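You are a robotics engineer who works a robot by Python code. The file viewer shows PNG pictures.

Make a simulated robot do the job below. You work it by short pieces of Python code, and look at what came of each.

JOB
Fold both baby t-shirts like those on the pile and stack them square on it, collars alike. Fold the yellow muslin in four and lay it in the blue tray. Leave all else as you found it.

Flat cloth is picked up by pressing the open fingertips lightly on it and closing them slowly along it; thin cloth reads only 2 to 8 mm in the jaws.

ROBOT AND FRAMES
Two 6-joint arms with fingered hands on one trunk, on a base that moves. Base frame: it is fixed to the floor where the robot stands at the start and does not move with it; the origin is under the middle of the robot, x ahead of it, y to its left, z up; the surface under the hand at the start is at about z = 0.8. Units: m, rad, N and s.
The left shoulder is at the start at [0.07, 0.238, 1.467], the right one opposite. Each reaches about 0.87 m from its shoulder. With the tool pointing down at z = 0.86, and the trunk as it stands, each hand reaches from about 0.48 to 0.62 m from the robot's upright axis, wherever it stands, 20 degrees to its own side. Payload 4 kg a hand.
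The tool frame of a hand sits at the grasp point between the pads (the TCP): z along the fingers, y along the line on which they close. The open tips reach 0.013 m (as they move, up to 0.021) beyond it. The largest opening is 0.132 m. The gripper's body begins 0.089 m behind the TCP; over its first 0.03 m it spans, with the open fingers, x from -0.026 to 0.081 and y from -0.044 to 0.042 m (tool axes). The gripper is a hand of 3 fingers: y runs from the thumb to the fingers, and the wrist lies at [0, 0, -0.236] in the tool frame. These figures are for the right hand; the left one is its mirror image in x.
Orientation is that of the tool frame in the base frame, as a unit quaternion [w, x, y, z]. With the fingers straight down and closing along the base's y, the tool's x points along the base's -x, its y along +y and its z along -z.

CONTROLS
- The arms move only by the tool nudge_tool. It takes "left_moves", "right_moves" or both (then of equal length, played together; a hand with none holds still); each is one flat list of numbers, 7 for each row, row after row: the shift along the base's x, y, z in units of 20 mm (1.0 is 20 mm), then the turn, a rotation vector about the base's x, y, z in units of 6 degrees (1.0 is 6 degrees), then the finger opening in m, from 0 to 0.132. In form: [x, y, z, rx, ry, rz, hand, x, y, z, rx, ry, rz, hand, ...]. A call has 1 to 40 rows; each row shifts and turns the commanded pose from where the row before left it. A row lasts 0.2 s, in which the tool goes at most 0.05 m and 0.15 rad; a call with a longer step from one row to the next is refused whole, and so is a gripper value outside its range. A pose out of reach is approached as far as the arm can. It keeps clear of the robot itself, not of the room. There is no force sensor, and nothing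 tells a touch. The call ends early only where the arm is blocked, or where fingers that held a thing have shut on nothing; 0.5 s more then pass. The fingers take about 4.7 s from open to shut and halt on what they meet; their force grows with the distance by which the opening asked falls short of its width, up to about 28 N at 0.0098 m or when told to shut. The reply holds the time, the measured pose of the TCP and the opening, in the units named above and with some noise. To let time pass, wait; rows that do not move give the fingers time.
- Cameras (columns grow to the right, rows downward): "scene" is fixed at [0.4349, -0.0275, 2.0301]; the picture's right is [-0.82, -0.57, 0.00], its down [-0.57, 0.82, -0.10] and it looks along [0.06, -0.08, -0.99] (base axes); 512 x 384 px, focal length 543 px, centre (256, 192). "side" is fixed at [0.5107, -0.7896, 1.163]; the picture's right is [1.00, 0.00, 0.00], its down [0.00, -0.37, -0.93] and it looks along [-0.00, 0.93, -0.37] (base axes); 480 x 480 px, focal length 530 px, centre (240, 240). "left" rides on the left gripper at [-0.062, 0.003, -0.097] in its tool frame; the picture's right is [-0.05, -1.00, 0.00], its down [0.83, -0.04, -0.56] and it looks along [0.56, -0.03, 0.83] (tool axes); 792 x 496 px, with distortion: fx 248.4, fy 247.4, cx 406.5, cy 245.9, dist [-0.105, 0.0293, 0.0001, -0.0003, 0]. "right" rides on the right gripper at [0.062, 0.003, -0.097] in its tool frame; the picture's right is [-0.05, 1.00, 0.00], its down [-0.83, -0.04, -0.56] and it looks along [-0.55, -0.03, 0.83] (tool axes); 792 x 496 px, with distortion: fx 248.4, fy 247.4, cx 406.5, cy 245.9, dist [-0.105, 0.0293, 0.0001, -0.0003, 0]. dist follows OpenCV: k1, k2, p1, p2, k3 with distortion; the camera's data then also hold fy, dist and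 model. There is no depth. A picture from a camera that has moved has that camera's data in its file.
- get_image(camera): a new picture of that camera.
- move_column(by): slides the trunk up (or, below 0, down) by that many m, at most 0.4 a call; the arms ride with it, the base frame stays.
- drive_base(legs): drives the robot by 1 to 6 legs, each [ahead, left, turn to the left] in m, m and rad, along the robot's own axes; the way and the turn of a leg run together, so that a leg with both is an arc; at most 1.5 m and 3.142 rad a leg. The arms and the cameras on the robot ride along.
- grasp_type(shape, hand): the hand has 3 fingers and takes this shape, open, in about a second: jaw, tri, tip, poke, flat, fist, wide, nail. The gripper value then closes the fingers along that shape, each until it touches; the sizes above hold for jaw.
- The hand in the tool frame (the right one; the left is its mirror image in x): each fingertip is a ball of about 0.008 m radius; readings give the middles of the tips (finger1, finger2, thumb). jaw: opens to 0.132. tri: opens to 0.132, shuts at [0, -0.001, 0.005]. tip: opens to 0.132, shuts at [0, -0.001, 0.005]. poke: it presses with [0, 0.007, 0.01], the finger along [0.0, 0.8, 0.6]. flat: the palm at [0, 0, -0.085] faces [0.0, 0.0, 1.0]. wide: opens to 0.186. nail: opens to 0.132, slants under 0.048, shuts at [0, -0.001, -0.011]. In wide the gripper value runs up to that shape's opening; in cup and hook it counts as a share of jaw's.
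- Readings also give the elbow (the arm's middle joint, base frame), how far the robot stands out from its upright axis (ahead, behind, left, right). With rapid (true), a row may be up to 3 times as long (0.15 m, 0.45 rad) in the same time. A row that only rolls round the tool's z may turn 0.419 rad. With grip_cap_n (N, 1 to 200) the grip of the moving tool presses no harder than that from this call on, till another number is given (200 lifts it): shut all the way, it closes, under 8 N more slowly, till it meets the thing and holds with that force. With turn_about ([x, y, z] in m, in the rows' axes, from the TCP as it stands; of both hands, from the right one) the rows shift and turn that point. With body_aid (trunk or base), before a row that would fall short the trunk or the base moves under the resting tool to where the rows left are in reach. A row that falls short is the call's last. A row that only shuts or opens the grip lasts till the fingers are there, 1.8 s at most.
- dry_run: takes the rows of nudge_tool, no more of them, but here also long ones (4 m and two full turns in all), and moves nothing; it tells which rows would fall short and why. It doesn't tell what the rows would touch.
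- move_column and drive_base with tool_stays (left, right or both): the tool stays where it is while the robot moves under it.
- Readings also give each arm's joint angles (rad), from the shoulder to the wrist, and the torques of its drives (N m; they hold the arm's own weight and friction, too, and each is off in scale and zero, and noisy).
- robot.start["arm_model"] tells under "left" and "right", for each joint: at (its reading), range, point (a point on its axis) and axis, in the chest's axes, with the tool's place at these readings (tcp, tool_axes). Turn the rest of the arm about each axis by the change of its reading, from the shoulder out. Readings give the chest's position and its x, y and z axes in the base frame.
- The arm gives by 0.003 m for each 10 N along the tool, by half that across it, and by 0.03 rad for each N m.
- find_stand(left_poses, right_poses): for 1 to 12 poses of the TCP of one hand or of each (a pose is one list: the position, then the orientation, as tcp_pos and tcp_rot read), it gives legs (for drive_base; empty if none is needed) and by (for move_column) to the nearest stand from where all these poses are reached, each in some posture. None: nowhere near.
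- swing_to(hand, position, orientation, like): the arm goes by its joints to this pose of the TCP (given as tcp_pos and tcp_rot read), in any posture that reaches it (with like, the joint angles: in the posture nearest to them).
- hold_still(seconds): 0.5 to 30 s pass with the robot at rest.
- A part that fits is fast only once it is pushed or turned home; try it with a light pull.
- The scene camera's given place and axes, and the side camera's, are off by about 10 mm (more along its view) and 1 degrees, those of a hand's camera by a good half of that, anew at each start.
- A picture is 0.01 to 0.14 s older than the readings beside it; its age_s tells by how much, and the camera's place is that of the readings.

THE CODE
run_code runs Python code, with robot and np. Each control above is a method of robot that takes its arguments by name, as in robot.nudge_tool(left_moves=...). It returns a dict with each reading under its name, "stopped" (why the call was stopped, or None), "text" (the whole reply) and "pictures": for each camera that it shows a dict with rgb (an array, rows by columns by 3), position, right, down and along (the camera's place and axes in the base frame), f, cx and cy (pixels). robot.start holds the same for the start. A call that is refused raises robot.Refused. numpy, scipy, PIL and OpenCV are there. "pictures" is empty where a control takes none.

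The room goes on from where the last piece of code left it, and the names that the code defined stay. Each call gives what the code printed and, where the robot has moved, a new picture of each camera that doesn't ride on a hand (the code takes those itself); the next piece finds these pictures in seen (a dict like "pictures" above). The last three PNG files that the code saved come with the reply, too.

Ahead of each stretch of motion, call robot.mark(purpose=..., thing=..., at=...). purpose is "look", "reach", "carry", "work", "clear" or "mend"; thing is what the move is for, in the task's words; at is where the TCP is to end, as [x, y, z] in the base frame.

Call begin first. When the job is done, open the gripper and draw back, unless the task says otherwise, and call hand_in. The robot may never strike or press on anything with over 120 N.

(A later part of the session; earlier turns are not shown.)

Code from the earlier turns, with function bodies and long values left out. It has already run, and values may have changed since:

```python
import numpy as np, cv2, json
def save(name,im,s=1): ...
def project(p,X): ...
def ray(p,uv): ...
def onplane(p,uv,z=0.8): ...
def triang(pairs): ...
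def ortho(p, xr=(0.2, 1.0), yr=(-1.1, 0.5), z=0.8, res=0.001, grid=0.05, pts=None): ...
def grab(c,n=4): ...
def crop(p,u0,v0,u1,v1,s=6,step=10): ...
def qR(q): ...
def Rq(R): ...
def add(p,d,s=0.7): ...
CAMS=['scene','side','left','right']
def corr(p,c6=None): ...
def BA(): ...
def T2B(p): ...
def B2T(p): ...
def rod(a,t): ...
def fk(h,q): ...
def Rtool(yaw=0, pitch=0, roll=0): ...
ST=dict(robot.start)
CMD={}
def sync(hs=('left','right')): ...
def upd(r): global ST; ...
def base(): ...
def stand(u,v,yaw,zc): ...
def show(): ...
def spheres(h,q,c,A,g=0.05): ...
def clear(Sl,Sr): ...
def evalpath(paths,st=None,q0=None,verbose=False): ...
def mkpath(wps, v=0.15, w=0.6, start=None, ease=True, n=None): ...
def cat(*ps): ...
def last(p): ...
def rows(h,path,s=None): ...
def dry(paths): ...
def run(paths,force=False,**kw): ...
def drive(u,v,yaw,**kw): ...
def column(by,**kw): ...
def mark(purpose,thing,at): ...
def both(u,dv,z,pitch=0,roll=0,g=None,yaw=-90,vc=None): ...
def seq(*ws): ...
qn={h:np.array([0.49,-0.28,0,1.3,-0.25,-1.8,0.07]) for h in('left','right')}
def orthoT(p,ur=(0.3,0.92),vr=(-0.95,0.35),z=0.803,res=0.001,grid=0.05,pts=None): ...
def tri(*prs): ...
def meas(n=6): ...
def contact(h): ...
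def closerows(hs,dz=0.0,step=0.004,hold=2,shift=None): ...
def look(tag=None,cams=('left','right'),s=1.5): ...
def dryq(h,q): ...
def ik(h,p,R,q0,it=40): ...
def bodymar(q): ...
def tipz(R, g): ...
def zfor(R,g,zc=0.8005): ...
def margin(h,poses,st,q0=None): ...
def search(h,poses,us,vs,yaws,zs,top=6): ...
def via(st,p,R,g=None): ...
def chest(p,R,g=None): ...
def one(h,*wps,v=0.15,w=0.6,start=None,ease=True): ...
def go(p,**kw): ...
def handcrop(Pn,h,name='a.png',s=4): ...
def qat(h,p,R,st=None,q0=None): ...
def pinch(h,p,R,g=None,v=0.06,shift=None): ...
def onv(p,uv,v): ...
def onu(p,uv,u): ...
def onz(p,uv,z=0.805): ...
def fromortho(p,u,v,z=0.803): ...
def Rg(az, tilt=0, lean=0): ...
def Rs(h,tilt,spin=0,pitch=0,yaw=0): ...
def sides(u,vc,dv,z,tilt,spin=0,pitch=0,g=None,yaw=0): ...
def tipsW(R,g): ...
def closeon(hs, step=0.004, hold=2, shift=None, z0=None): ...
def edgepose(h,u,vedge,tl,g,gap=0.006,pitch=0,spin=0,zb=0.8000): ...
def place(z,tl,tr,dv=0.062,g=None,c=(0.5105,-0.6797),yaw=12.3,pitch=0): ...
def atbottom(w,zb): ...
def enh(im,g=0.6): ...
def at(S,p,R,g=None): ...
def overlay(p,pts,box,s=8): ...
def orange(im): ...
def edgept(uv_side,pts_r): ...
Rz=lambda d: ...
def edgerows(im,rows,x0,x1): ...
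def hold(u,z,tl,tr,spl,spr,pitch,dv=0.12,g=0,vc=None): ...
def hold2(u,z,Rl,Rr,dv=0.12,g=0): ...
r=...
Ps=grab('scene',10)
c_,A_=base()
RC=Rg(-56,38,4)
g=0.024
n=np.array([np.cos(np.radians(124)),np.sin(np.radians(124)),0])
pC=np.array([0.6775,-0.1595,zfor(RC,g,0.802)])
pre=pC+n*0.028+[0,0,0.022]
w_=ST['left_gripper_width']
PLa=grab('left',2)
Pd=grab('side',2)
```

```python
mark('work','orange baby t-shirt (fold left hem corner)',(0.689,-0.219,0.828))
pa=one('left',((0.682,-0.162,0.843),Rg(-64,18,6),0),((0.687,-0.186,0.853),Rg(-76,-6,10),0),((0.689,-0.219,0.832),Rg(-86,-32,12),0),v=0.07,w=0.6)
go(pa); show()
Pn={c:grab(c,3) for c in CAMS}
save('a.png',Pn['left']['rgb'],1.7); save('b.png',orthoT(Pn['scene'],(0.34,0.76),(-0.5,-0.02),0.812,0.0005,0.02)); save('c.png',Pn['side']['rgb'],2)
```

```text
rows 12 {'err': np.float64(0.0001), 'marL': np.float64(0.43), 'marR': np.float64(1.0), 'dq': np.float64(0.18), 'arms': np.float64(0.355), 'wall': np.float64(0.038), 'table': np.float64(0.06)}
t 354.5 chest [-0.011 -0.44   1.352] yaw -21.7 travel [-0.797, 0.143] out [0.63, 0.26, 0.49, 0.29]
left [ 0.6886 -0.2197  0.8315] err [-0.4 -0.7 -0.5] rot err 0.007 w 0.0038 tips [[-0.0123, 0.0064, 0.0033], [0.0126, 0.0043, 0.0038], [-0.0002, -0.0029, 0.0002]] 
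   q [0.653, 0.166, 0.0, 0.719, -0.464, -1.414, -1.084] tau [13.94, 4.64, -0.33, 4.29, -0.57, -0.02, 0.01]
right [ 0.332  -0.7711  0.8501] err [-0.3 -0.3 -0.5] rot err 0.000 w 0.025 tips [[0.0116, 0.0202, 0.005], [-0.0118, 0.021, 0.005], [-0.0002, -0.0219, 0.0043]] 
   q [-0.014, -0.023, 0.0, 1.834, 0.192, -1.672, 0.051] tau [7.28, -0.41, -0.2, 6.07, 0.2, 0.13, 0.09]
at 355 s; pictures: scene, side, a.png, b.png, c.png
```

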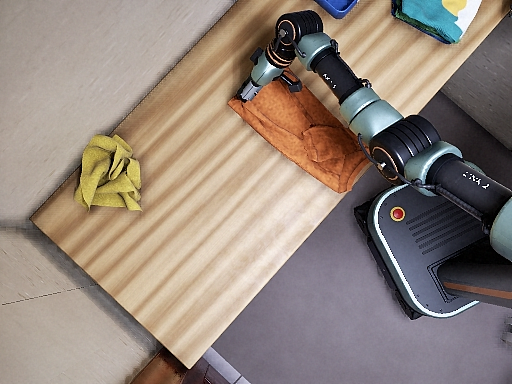

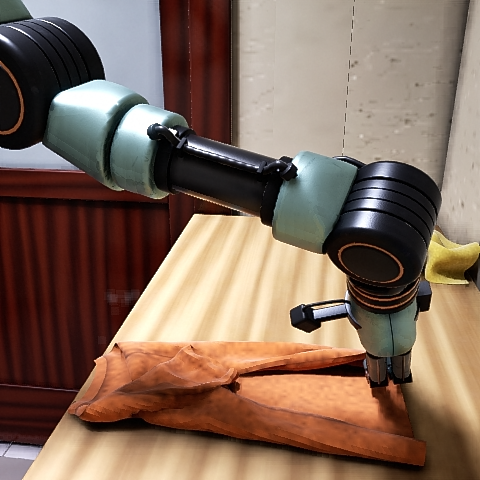

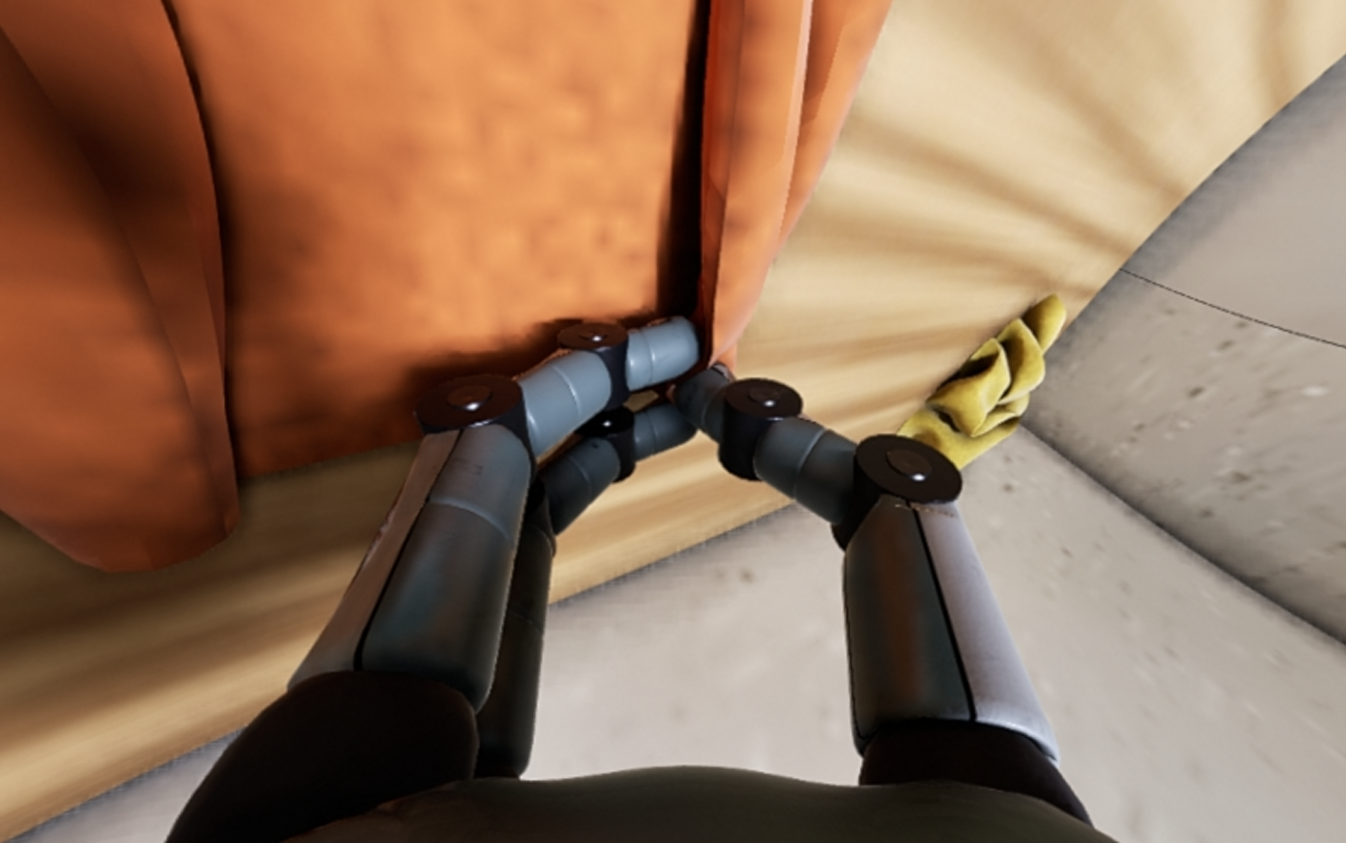

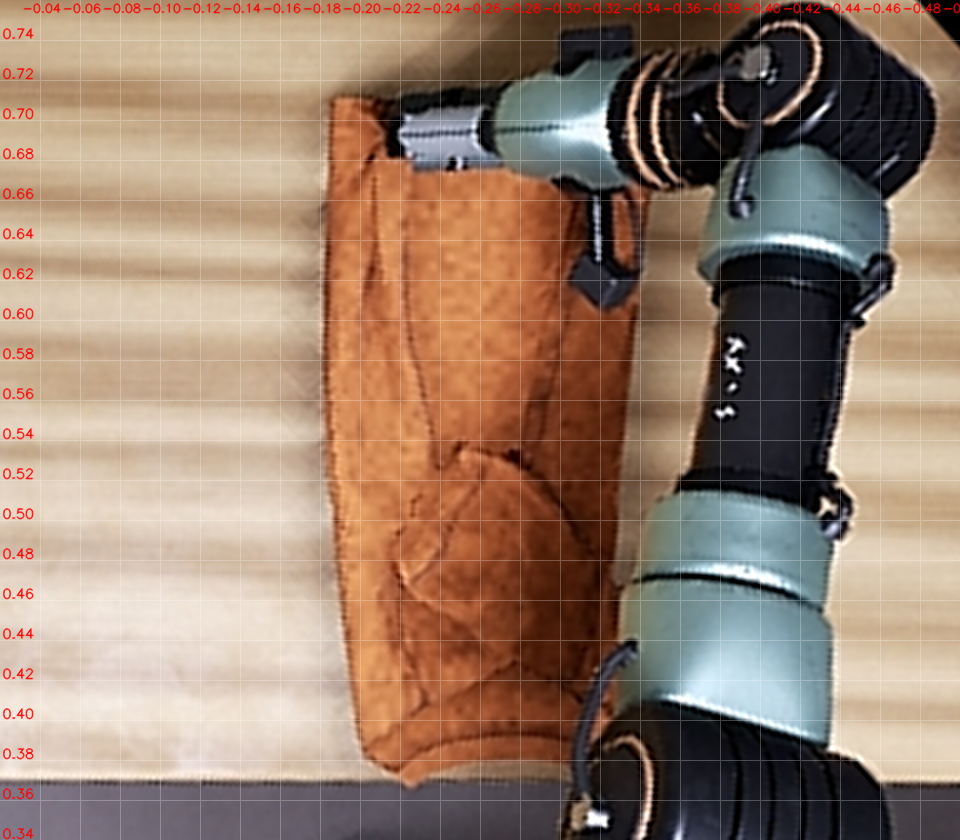

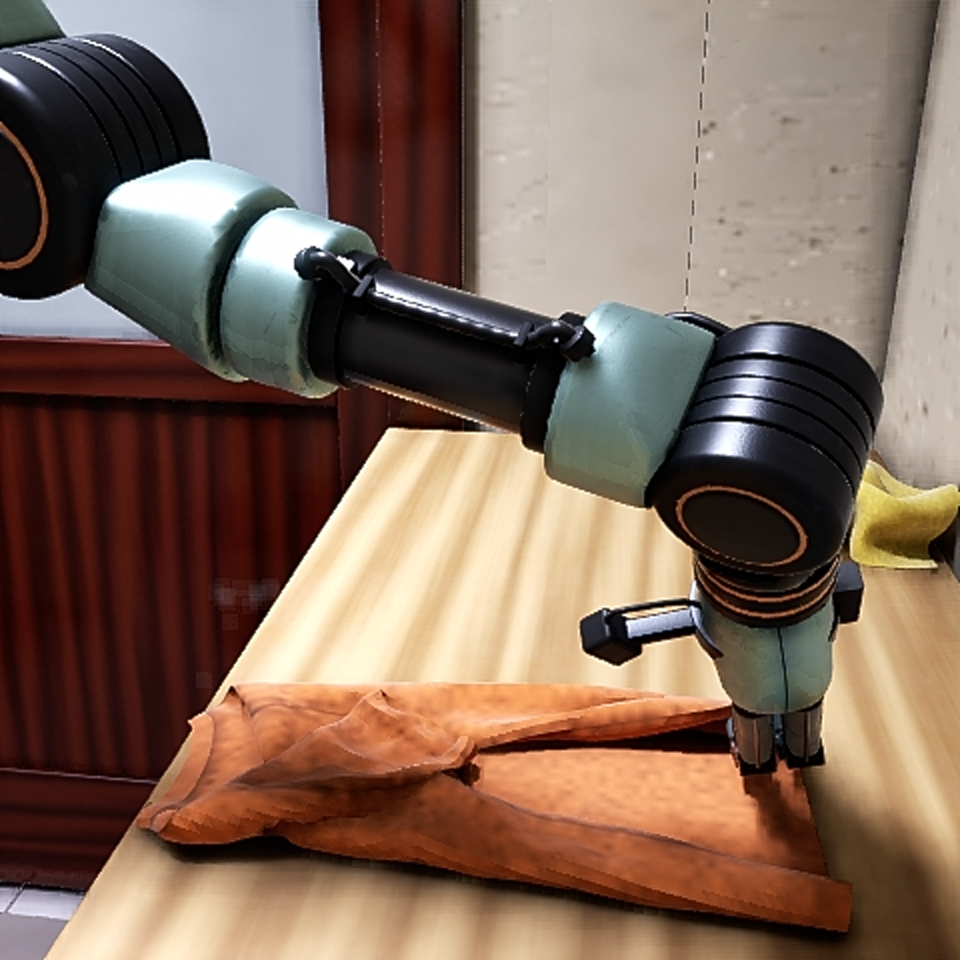

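```python
R1=Rg(-86,-32,12); R2_=Rg(-88,-8,12); R3=Rg(-90,6,14)
a=one('left',((0.689,-0.216,zfor(R1,0,0.808)),R1,0),v=0.05)
p1=(np.array([0.689,-0.217,zfor(R1,0.014,0.8075)]),R1,0.014)
RD=Rg(-98,32,18); g=0.022
b=one('left',((0.690,-0.236,zfor(R2_,0.018,0.809)),R2_,0.018),((0.691,-0.268,zfor(R3,0.018,0.811)),R3,0.018),((0.695,-0.295,0.85),RD,g),v=0.07,w=0.5,start={'left':p1})
go(cat(a,{'left':[p1]},b)); show()
Pn={c:grab(c,4) for c in CAMS}
save('a.png',crop(Pn['left'],200,0,620,330,s=2.8,step=20)); save('b.png',orthoT(Pn['scene'],(0.34,0.76),(-0.5,-0.02),0.812,0.0005,0.02)); save('c.png',crop(Pn['side'],220,300,460,480,s=4.5,step=20))
```

```text
rows 16 {'err': np.float64(0.0001), 'marL': np.float64(0.43), 'marR': np.float64(1.0), 'dq': np.float64(0.13), 'arms': np.float64(0.355), 'wall': np.float64(0.037), 'table': np.float64(0.065)}
t 358.2 chest [-0.011 -0.44   1.352] yaw -21.7 travel [-0.797, 0.143] out [0.63, 0.26, 0.57, 0.29]
left [ 0.6945 -0.2954  0.8491] err [-0.5 -0.4 -0.9] rot err 0.010 w 0.0212 tips [[-0.0116, 0.0188, 0.0059], [0.012, 0.0192, 0.0049], [0.0008, -0.0203, 0.0042]] 
   q [0.485, 0.503, 0.0, 0.852, 1.08, -1.229, -1.92] tau [12.56, 11.92, 0.0, 4.38, 0.7, -0.07, 0.05]
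right [ 0.3323 -0.7711  0.85  ] err [ 0.  -0.3 -0.6] rot err 0.000 w 0.025 tips [[0.0116, 0.0202, 0.005], [-0.0118, 0.021, 0.005], [-0.0002, -0.0219, 0.0043]] 
   q [-0.014, -0.023, 0.0, 1.833, 0.192, -1.672, 0.051] tau [7.38, -0.9, -0.27, 5.94, 0.22, 0.11, 0.09]
at 358 s; pictures: scene, side, a.png, b.png, c.png
```

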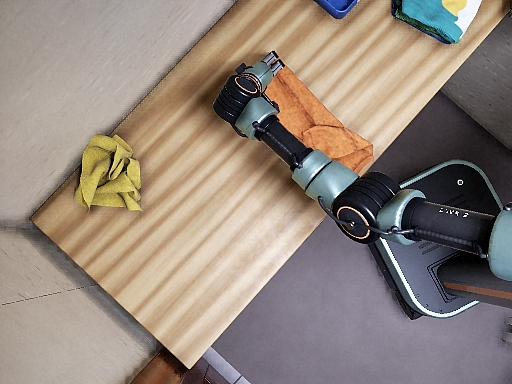

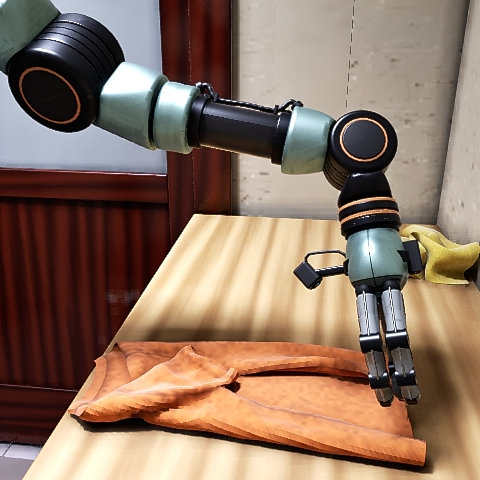

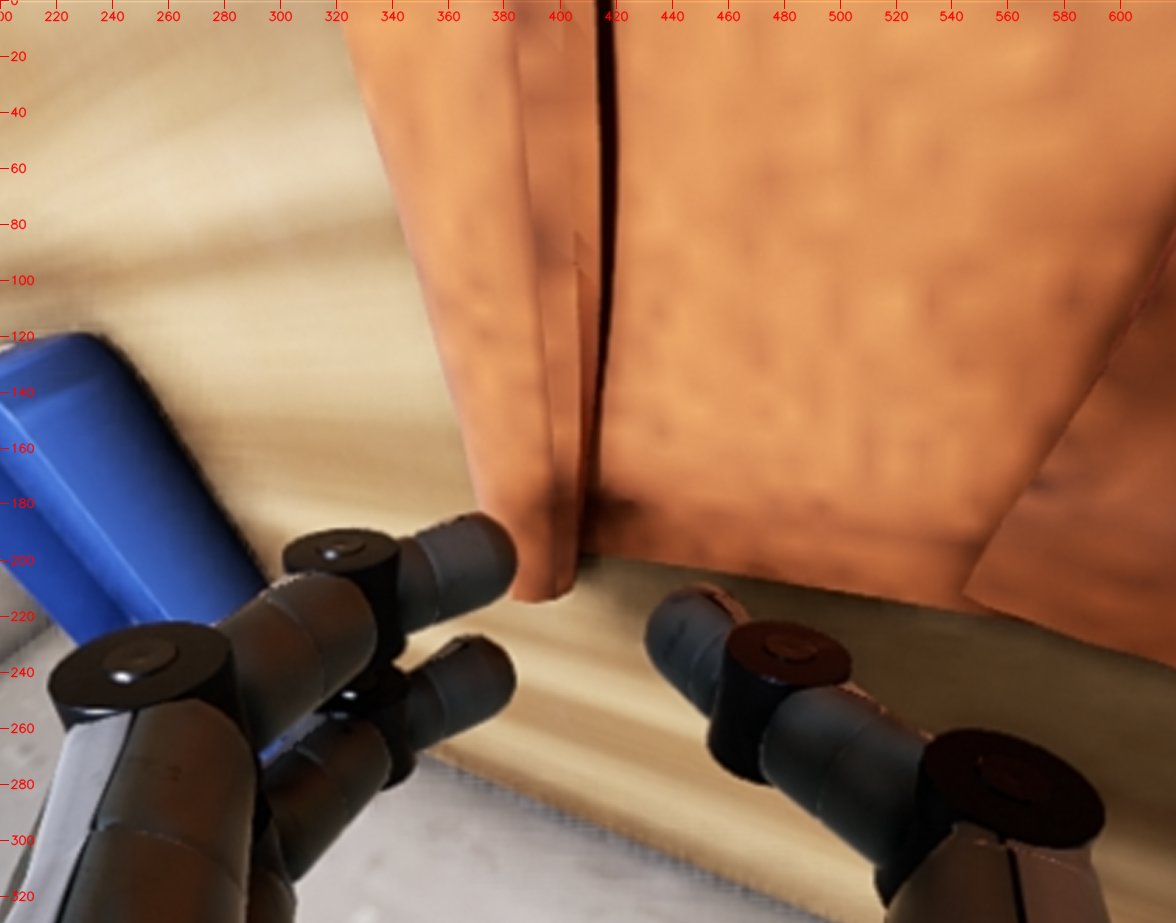

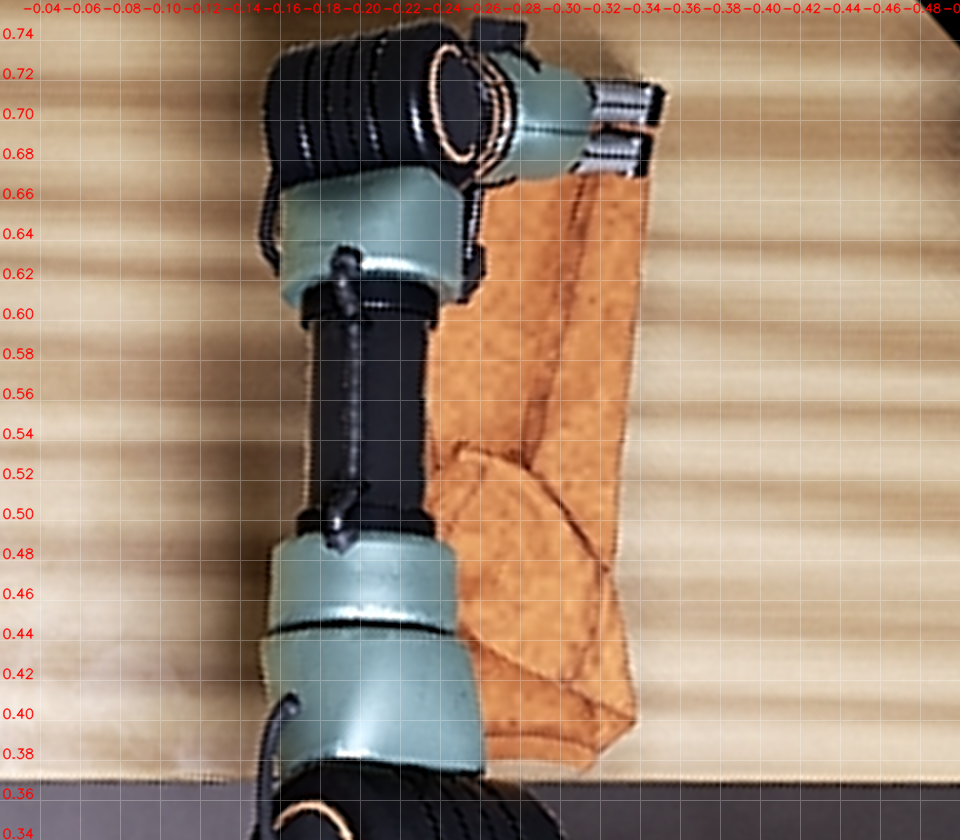

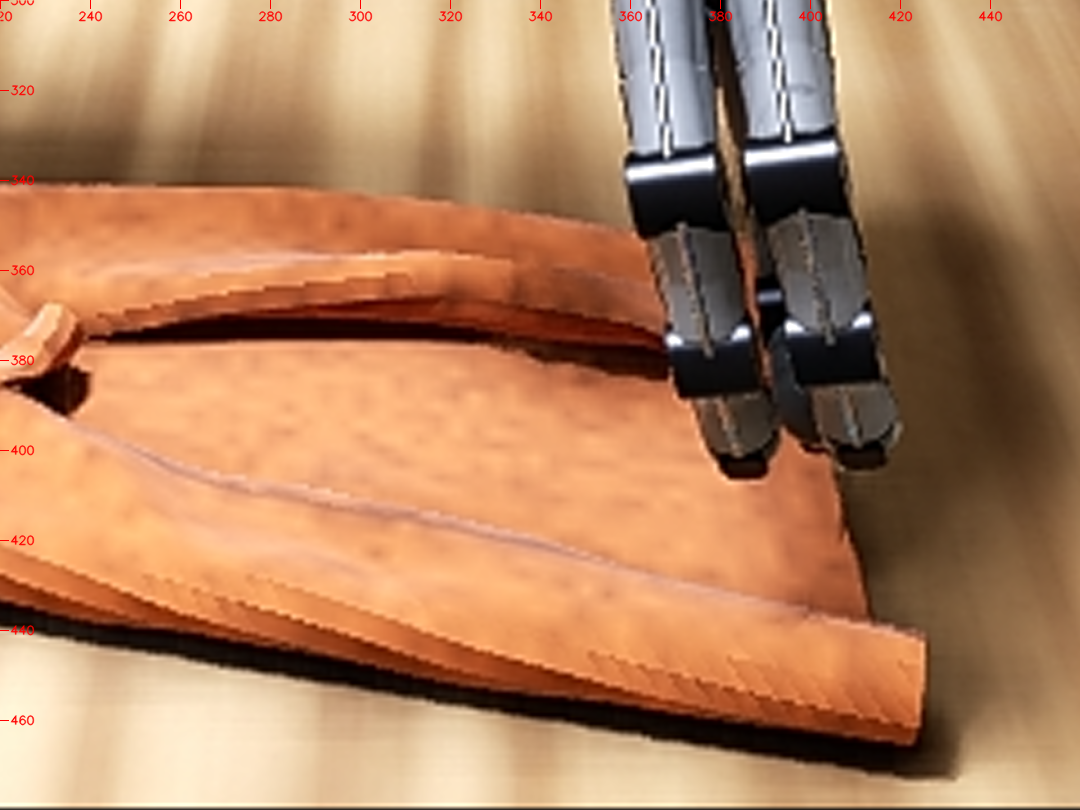

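```python
PLa=Pn['left']
print([onz(PLa,uv,0.805) for uv in[(411,195),(415,150),(419,90)]], onz(PLa,(404,210),0.812),onz(PLa,(390,214),0.821))
RD=Rg(-99,26,18); g=0.022; T=tipsW(RD,g); print(T)
th=np.array([0.697,-0.3085,0.8135]); pD=th-T[2]; print(pD,pD+T)
save('a.png',overlay(PLa,[(pD+t,(0,0,255)) for t in T],(300,80,540,280),s=4))
print(qat('left',pD,RD))
```

```text
[array([ 0.7114, -0.328 ,  0.805 ]), array([ 0.679 , -0.3166,  0.805 ]), array([ 0.6484, -0.3065,  0.805 ])] [ 0.7195 -0.3316  0.812 ] [ 0.7171 -0.3364  0.821 ]
[[ 7.08732770e-03 -2.06316548e-02  7.35558324e-03]
 [-1.54570107e-02 -1.70609824e-02 -6.08246267e-05]
 [ 6.31096146e-03  1.54250525e-02 -1.17575305e-02]]
[ 0.69068904 -0.32392505  0.82525753] [[ 0.69777637 -0.34455671  0.83261311]
 [ 0.67523203 -0.34098603  0.82519671]
 [ 0.697      -0.3085      0.8135    ]]
(array([ 0.47,  0.41,  0.  ,  0.89,  0.87, -1.17, -1.82]), 0.0002, 0.61)
at 358 s; pictures: a.png
```

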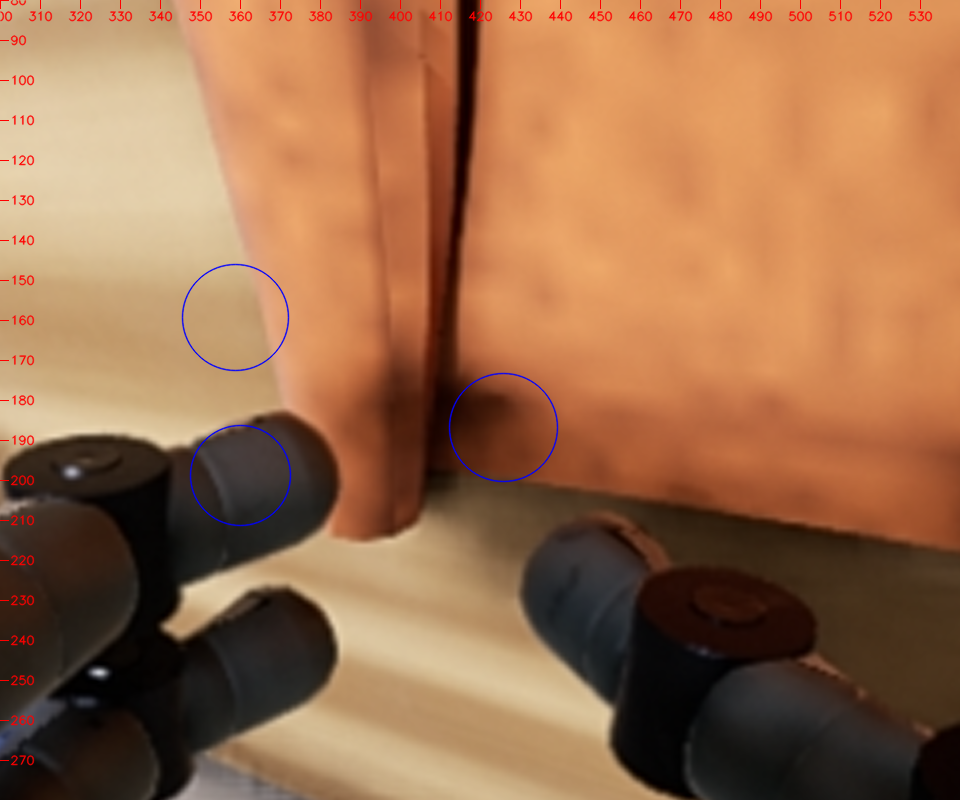

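```python
RD=Rg(-104,28,16); g=0.017; T=tipsW(RD,g)
th=np.array([0.700,-0.3135,0.8128]); pD=th-T[2]; print(pD+T)
mark('work','orange baby t-shirt (fold right hem corner)',(0.69,-0.298,0.826))
go(one('left',(pD+[0,0.008,0.006],RD,g),(pD,RD,g),v=0.06))
go(closeon(['left'],shift={'left':(0,-0.001,0)})); w_=ST['left_gripper_width']; print(w_,ST['left_fingertips'])
p0=CMD['left'][0]; print(p0)
go(one('left',(p0+[0,0.010,0.012],Rg(-100,31,16),0),(p0+[-0.002,0.030,0.008],Rg(-95,36,16),0),v=0.05)); show()
Pn={c:grab(c,3) for c in CAMS}
save('a.png',crop(Pn['left'],200,0,620,330,s=2.8,step=20)); save('b.png',orthoT(Pn['scene'],(0.34,0.76),(-0.5,-0.02),0.812,0.0005,0.02)); save('c.png',crop(Pn['side'],220,300,460,480,s=4.5,step=20))
```

```text
[[ 0.69978348 -0.3448691   0.8306026 ]
 [ 0.67739848 -0.3392879   0.8239873 ]
 [ 0.7        -0.3135      0.8128    ]]
rows 5 {'err': np.float64(0.0001), 'marL': np.float64(0.64), 'marR': np.float64(1.0), 'dq': np.float64(0.05), 'arms': np.float64(0.355), 'wall': np.float64(0.037), 'table': np.float64(0.065)}
rows 7 {'err': np.float64(0.0001), 'marL': np.float64(0.61), 'marR': np.float64(1.0), 'dq': np.float64(0.01), 'arms': np.float64(0.355), 'wall': np.float64(0.037), 'table': np.float64(0.061)}
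0.0029 [[-0.0116, 0.0084, 0.0029], [0.0113, -0.0033, -0.002], [-0.0003, -0.0012, 0.0001]]
[ 0.69357435 -0.32688714  0.82025654]
rows 5 {'err': np.float64(0.0001), 'marL': np.float64(0.63), 'marR': np.float64(1.0), 'dq': np.float64(0.07), 'arms': np.float64(0.355), 'wall': np.float64(0.037), 'table': np.float64(0.062)}
t 363.0 chest [-0.011 -0.439  1.352] yaw -21.7 travel [-0.797, 0.143] out [0.62, 0.26, 0.58, 0.29]
left [ 0.6914 -0.2977  0.827 ] err [-0.2 -0.8 -1.3] rot err 0.010 w 0.0 tips [[-0.0113, 0.0073, 0.0043], [0.0128, -0.0044, -0.0004], [-0.0003, -0.0012, 0.0001]] 
   q [0.546, 0.483, 0.0, 0.663, 1.147, -1.196, -2.005] tau [12.6, 10.81, -0.33, 3.75, 0.58, -0.07, 0.11]
right [ 0.3322 -0.7711  0.85  ] err [-0.1 -0.3 -0.6] rot err 0.000 w 0.025 tips [[0.0116, 0.0202, 0.005], [-0.0118, 0.021, 0.005], [-0.0002, -0.0219, 0.0043]] 
   q [-0.014, -0.023, 0.0, 1.833, 0.192, -1.672, 0.051] tau [7.37, -0.9, -0.13, 6.43, 0.2, 0.12, 0.09]
at 363 s; pictures: scene, side, a.png, b.png, c.png
```

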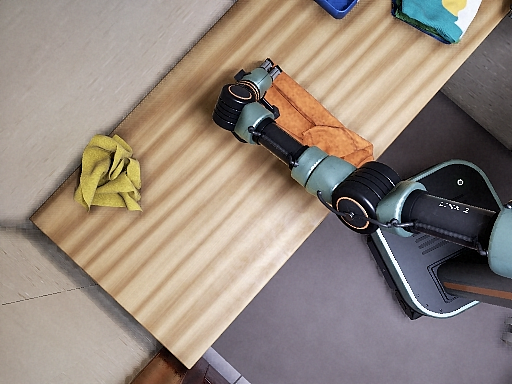

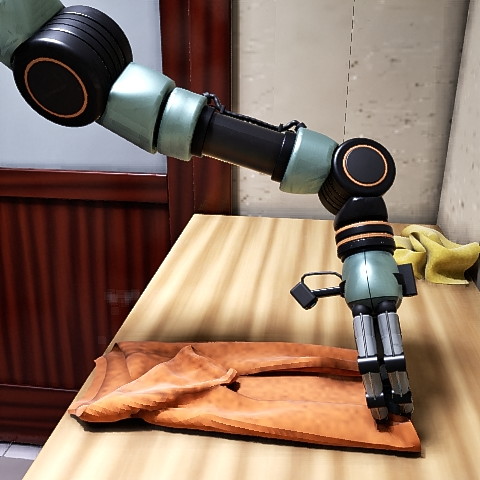

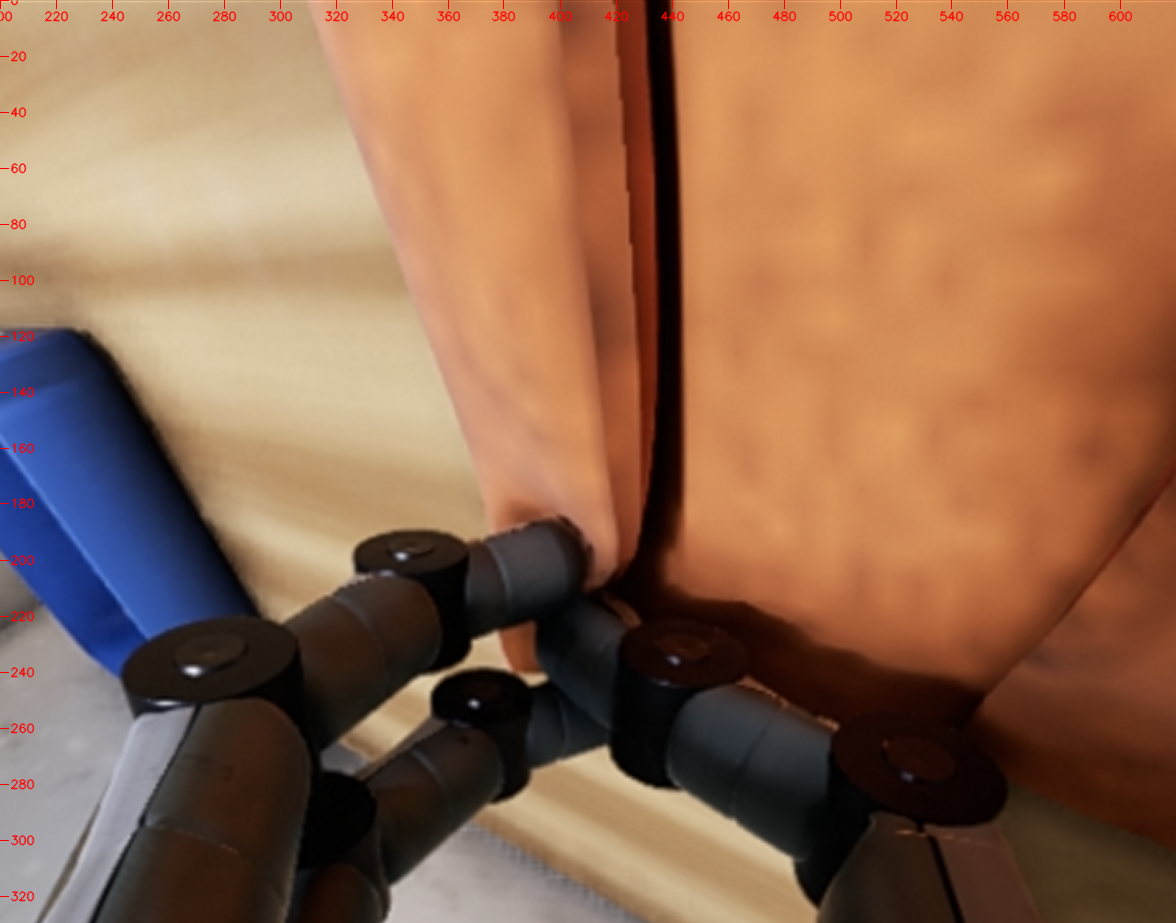

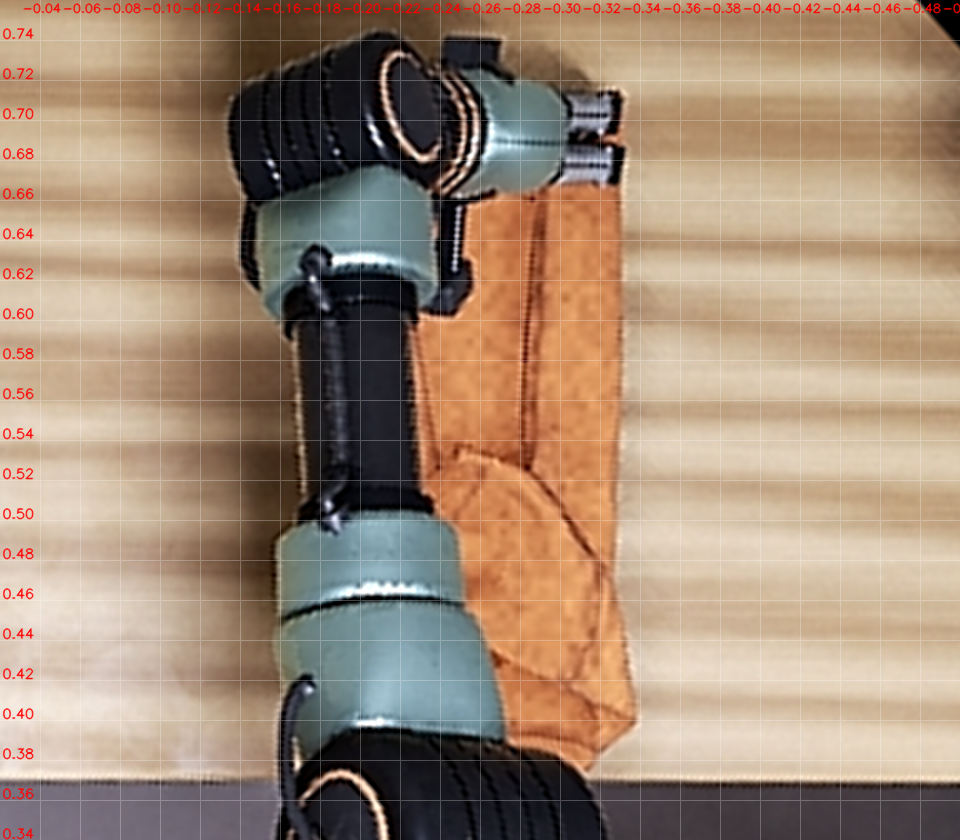

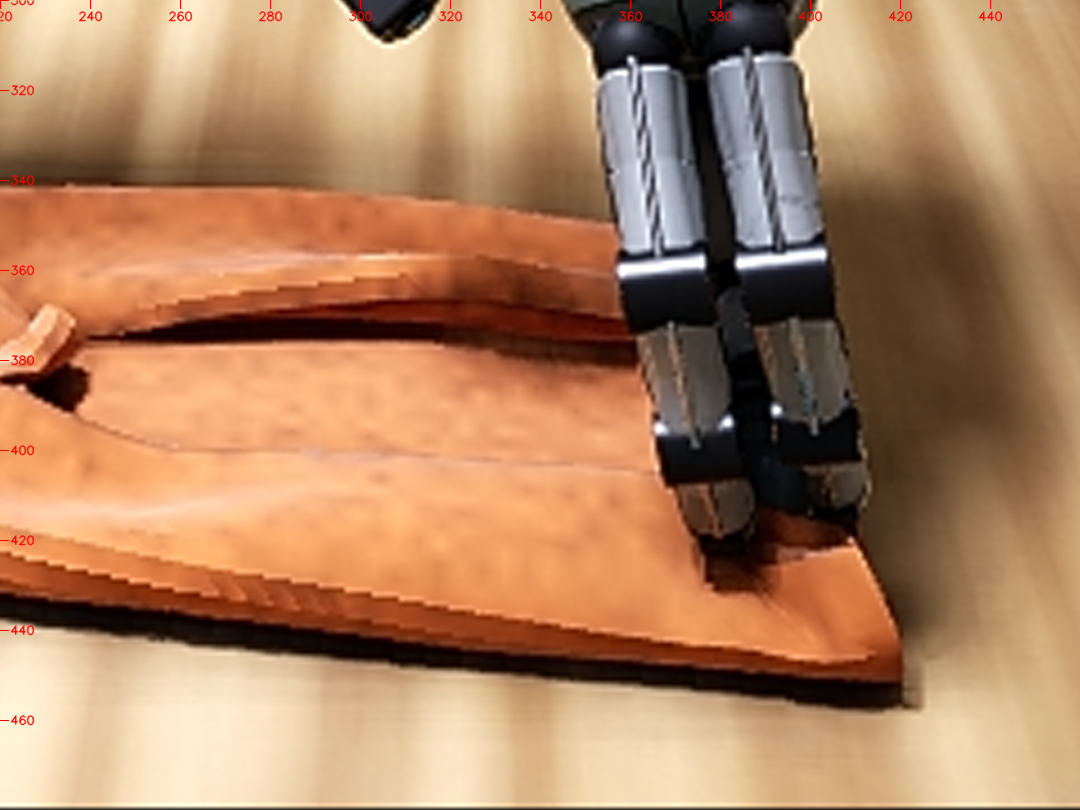

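```python
S4=stand(-0.09,-0.265,2,1.352)
for h,v_ in(('left',-0.197),('right',-0.334)):
    e=edgepose(h,0.42,v_,24,0.022); print(h,qat(h,e[0],e[1],S4,qn[h]),qat(h,e[0]+[0,0,0.04],e[1],S4,qn[h])[1:])
R1=Rg(-95,34,16); R2_=Rg(-92,10,14)
p0=CMD['left'][0]
p1=(np.array([p0[0],p0[1]+0.001,zfor(R1,0.014,0.808)]),R1,0.014)
b=one('left',((0.690,-0.275,zfor(R2_,0.018,0.8125)),R2_,0.018),((0.675,-0.245,0.85),Rg(-90,10,10),0.02),((0.56,-0.18,0.885),Rg(-90,16,4),0.022),((0.425,-0.155,0.875),Rs('left',24,0),0.022),v=0.14,w=0.6,start={'left':p1})
mark('reach','orange baby t-shirt (shoulders, half fold)',(0.42,-0.205,0.82))
go(cat({'left':[p1]},b))
r=drive(-0.09,-0.265,2,tool_stays='left'); print(r['stopped']); show()
Pn={c:grab(c,4) for c in CAMS}
save('a.png',Pn['left']['rgb'],1.5); save('b.png',orthoT(Pn['scene'],(0.34,0.76),(-0.5,-0.02),0.812,0.0005,0.02)); save('c.png',Pn['side']['rgb'],2)
```

```text
left (array([ 0.33, -0.23,  0.  ,  1.22,  0.21, -1.55, -1.54]), 0.0, -0.07) (0.0, -0.09)
right (array([ 0.29, -0.15,  0.  ,  1.31,  0.27, -1.56, -1.49]), 0.0, -0.01) (0.0002, -0.02)
left hand would fall short: row 16, 17 (row 16: the arm can't take that pose from this posture; short by 0.026 m and 0.035 rad; the last pose is in reach with the trunk moved by 0.05 m; with body_aid the robot looks for a place from which the rows are in reach)
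left fingertips at the last pose, as now bent (base frame): [[0.391, -0.211, 0.873], [0.416, -0.202, 0.873], [0.404, -0.203, 0.874]]
Traceback (most recent call last):
  File "code138", line 9, in <module>
    go(cat({'left':[p1]},b))
    ~~^^^^^^^^^^^^^^^^^^^^^^
  File "code27", line 5, in go
    if not t.startswith('every'): print(t); raise RuntimeError('dry')
                                            ^^^^^^^^^^^^^^^^^^^^^^^^^
RuntimeError: dry
at 363 s; pictures: scene, side
```

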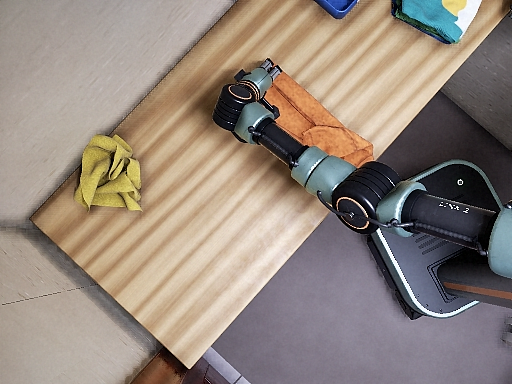

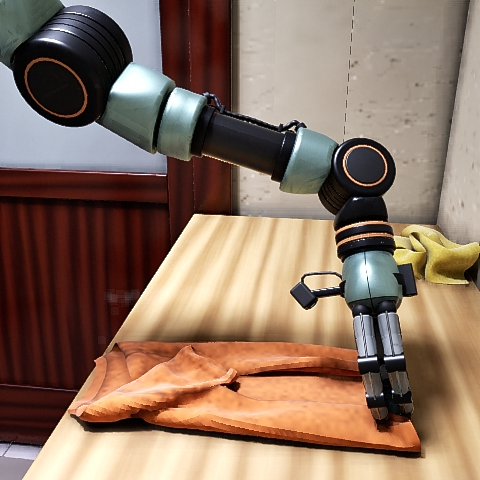

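```python
S4=stand(-0.095,-0.284,2,1.352)
for tl in(24,28):
  for h,v_ in(('left',-0.197),('right',-0.334)):
    e=edgepose(h,0.42,v_,tl,0.022); print(tl,h,qat(h,e[0],e[1],S4,qn[h]),qat(h,e[0]+[0,0,0.04],e[1],S4,qn[h])[1:])
b=one('left',((0.690,-0.275,zfor(R2_,0.018,0.8125)),R2_,0.018),((0.675,-0.245,0.85),Rg(-90,10,10),0.02),((0.60,-0.19,0.88),Rg(-90,16,6),0.022),((0.50,-0.15,0.875),Rs('left',24,0,4),0.022),v=0.14,w=0.6,start={'left':p1})
go(cat({'left':[p1]},b))
r=drive(-0.095,-0.284,2,tool_stays='left'); print(r['stopped']); show()
Pn={c:grab(c,4) for c in CAMS}
save('a.png',Pn['left']['rgb'],1.5); save('b.png',orthoT(Pn['scene'],(0.34,0.76),(-0.5,-0.02),0.812,0.0005,0.02)); save('c.png',Pn['side']['rgb'],2)
```

```text
24 left (array([ 0.35, -0.18,  0.  ,  1.21,  0.25, -1.55, -1.55]), 0.0, -0.02) (0.0, -0.04)
24 right (array([ 0.31, -0.19,  0.  ,  1.26,  0.24, -1.54, -1.48]), 0.0002, -0.04) (0.0001, -0.06)
28 left (array([ 0.35, -0.15,  0.  ,  1.2 ,  0.35, -1.55, -1.56]), 0.0, 0.02) (0.0, 0.0)
28 right (array([ 0.31, -0.15,  0.  ,  1.26,  0.34, -1.53, -1.5 ]), 0.0, -0.0) (0.0, -0.02)
rows 15 {'err': np.float64(0.0001), 'marL': np.float64(0.57), 'marR': np.float64(1.0), 'dq': np.float64(0.17), 'arms': np.float64(0.355), 'wall': np.float64(0.037), 'table': np.float64(0.064)}
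None
t 371.4 chest [-0.091 -0.287  1.352] yaw 2.4 travel [-0.798, 0.142] out [0.63, 0.27, 0.3, 0.29]
left [ 0.4987 -0.1474  0.8751] err [0. 0. 0.] rot err 0.000 w 0.0212 tips [[-0.012, 0.0183, 0.0053], [0.0117, 0.0193, 0.0048], [-0.0001, -0.0195, 0.0036]] 
   q [0.572, -0.051, 0.0, 1.07, 0.384, -1.578, -1.578] tau [13.71, -0.1, -0.22, 4.37, 0.58, 0.04, 0.01]
right [ 0.3573 -0.4492  0.8498] err [0. 0. 0.] rot err 0.000 w 0.025 tips [[0.0116, 0.0202, 0.005], [-0.0118, 0.021, 0.005], [-0.0002, -0.0219, 0.0043]] 
   q [-0.014, -0.023, 0.0, 1.833, 0.192, -1.672, 0.051] tau [6.58, -0.29, -0.27, 6.48, 0.32, 0.11, 0.09]
at 371 s; pictures: scene, side, a.png, b.png, c.png
```

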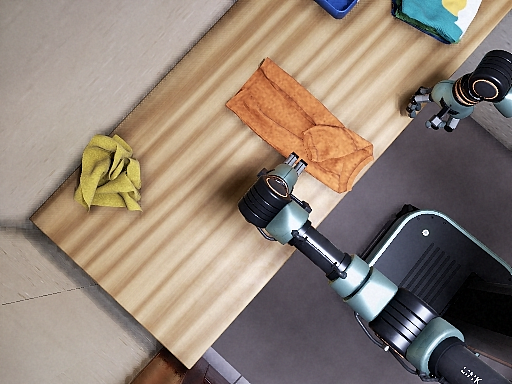

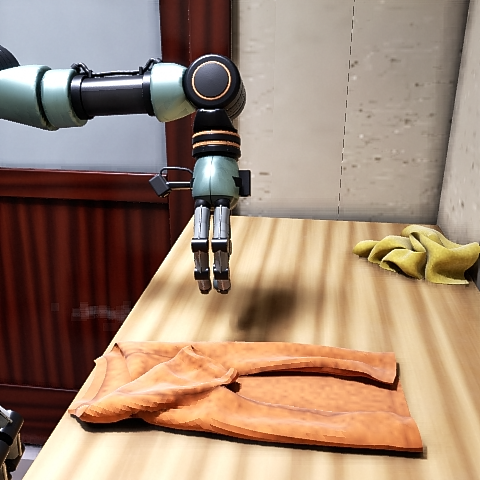

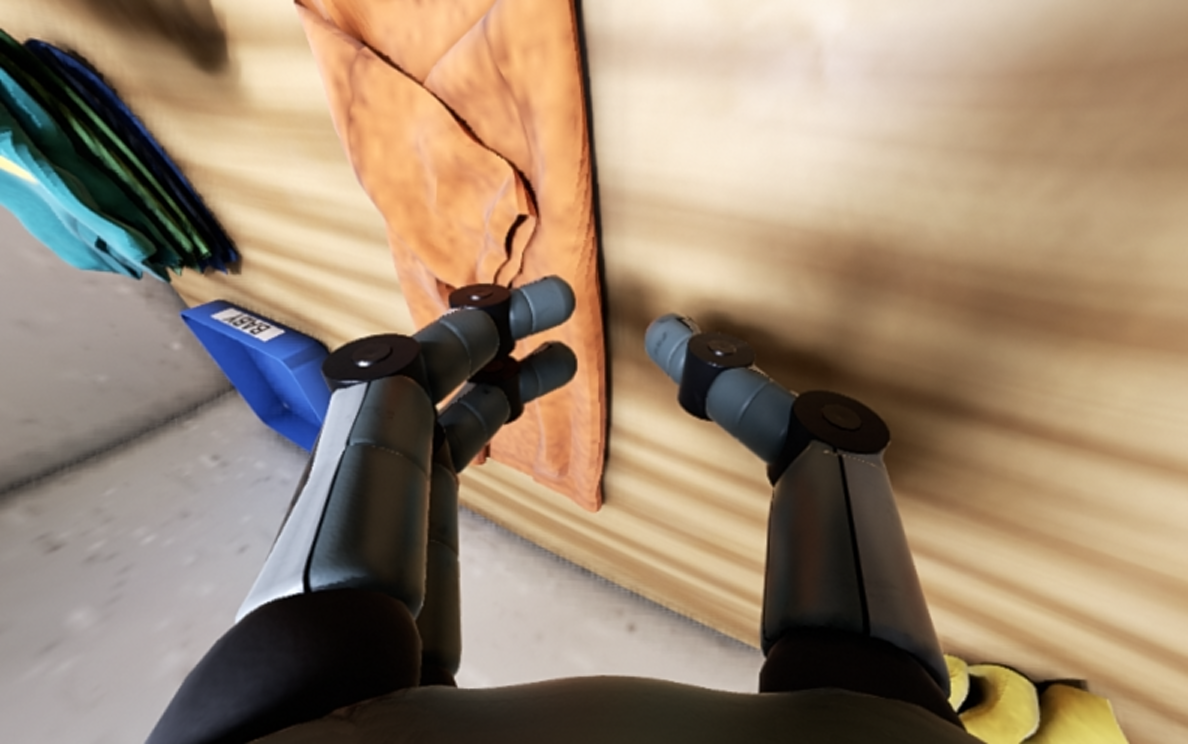

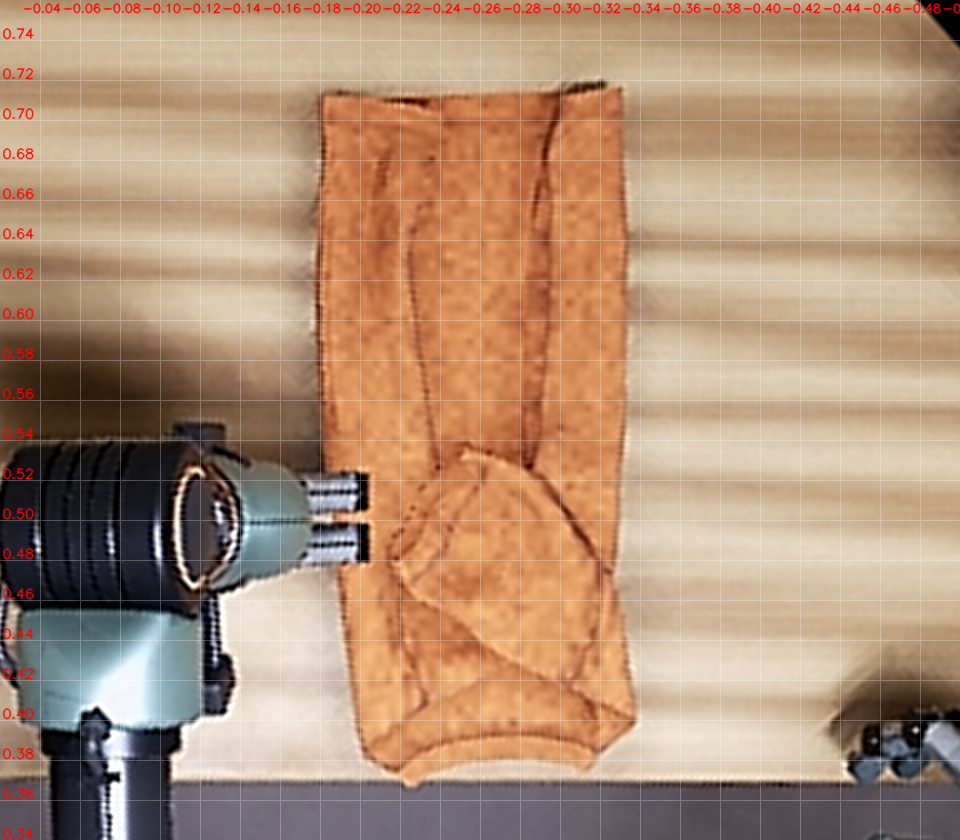

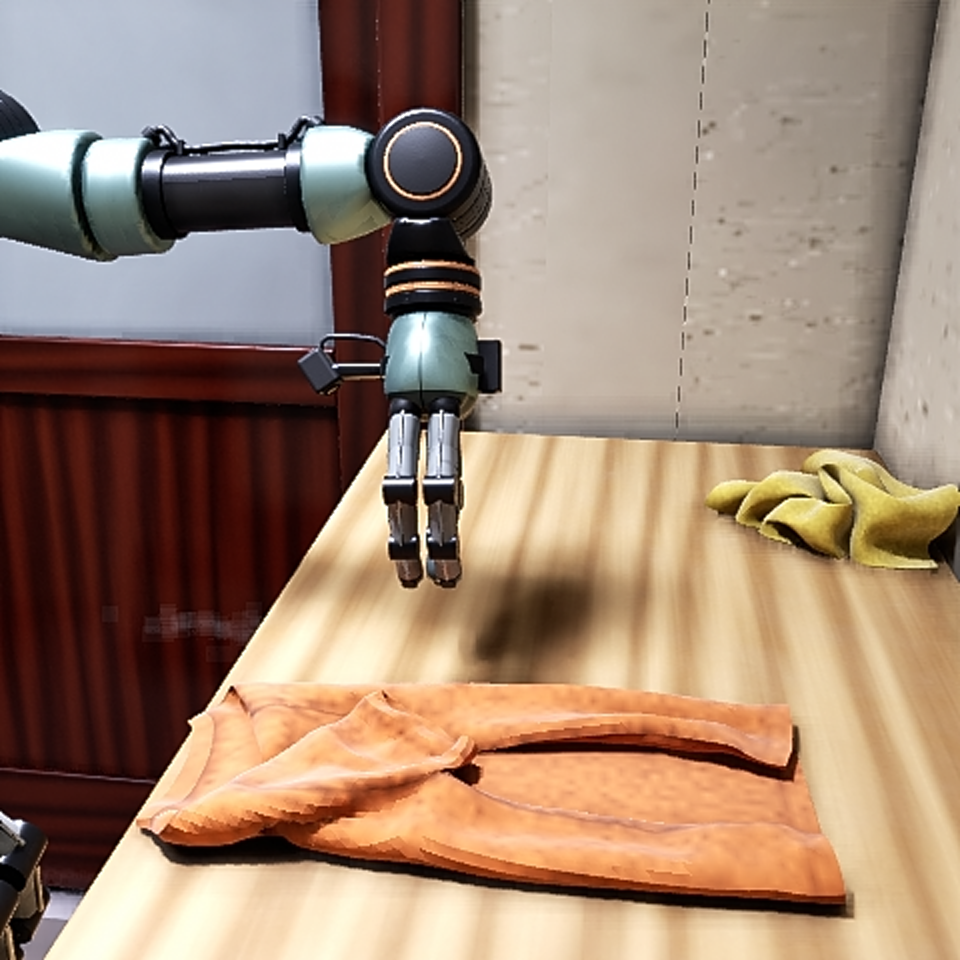

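```python
g=0.022
eL=edgepose('left',0.416,-0.1965,25,g); eR=edgepose('right',0.424,-0.3355,26,g)
up={'left':(eL[0]+[0.01,0.016,0.035],eL[1],g),'right':(eR[0]+[-0.005,-0.02,0.035],eR[1],g)}
pa=mkpath(seq(up,{'left':eL,'right':eR}),v=0.1,w=0.7)
print(evalpath(pa)[0]); t=dry(pa); print(t)
if t.startswith('every'):
    run(pa); show()
    Pn={c:grab(c,2) for c in CAMS}
    save('a.png',np.hstack([crop(Pn[c],260,60,540,340,s=2.6,step=20) for c in('left','right')])); save('c.png',crop(Pn['side'],40,280,260,470,s=4.5,step=20))
```

```text
{'err': np.float64(0.0002), 'marL': np.float64(-0.01), 'marR': np.float64(-0.01), 'dq': np.float64(0.14), 'arms': np.float64(0.062), 'wall': np.float64(0.307), 'table': np.float64(0.065)}
every row is in reach
left fingertips at the last pose, as now bent (base frame): [[0.375, -0.271, 0.823], [0.399, -0.274, 0.823], [0.391, -0.237, 0.808]]
right fingertips at the last pose, as now bent (base frame): [[0.373, -0.351, 0.825], [0.397, -0.353, 0.825], [0.381, -0.39, 0.807]]
rows 14 {'err': np.float64(0.0002), 'marL': np.float64(-0.01), 'marR': np.float64(-0.01), 'dq': np.float64(0.14), 'arms': np.float64(0.062), 'wall': np.float64(0.307), 'table': np.float64(0.065)}
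t 374.6 chest [-0.092 -0.287  1.352] yaw 2.4 travel [-0.798, 0.142] out [0.56, 0.27, 0.3, 0.3]
left [ 0.4163 -0.2066  0.8218] err [0.3 0.3 1.7] rot err 0.006 w 0.0214 tips [[-0.012, 0.0183, 0.0053], [0.0117, 0.0193, 0.0048], [-0.0003, -0.0187, 0.0041]] 
   q [0.325, -0.18, 0.0, 1.253, 0.264, -1.569, -1.553] tau [9.58, -3.98, -0.13, 3.24, 0.28, -0.11, 0.0]
right [ 0.4243 -0.3253  0.822 ] err [ 0.3 -0.   1.6] rot err 0.002 w 0.0221 tips [[0.0116, 0.0202, 0.005], [-0.0117, 0.0191, 0.0043], [0.0, -0.0188, 0.0045]] 
   q [0.307, -0.168, 0.0, 1.274, 0.291, -1.541, -1.484] tau [10.13, -4.55, -0.22, 4.7, 0.34, -0.05, 0.03]
at 375 s; pictures: scene, side, a.png, c.png
```

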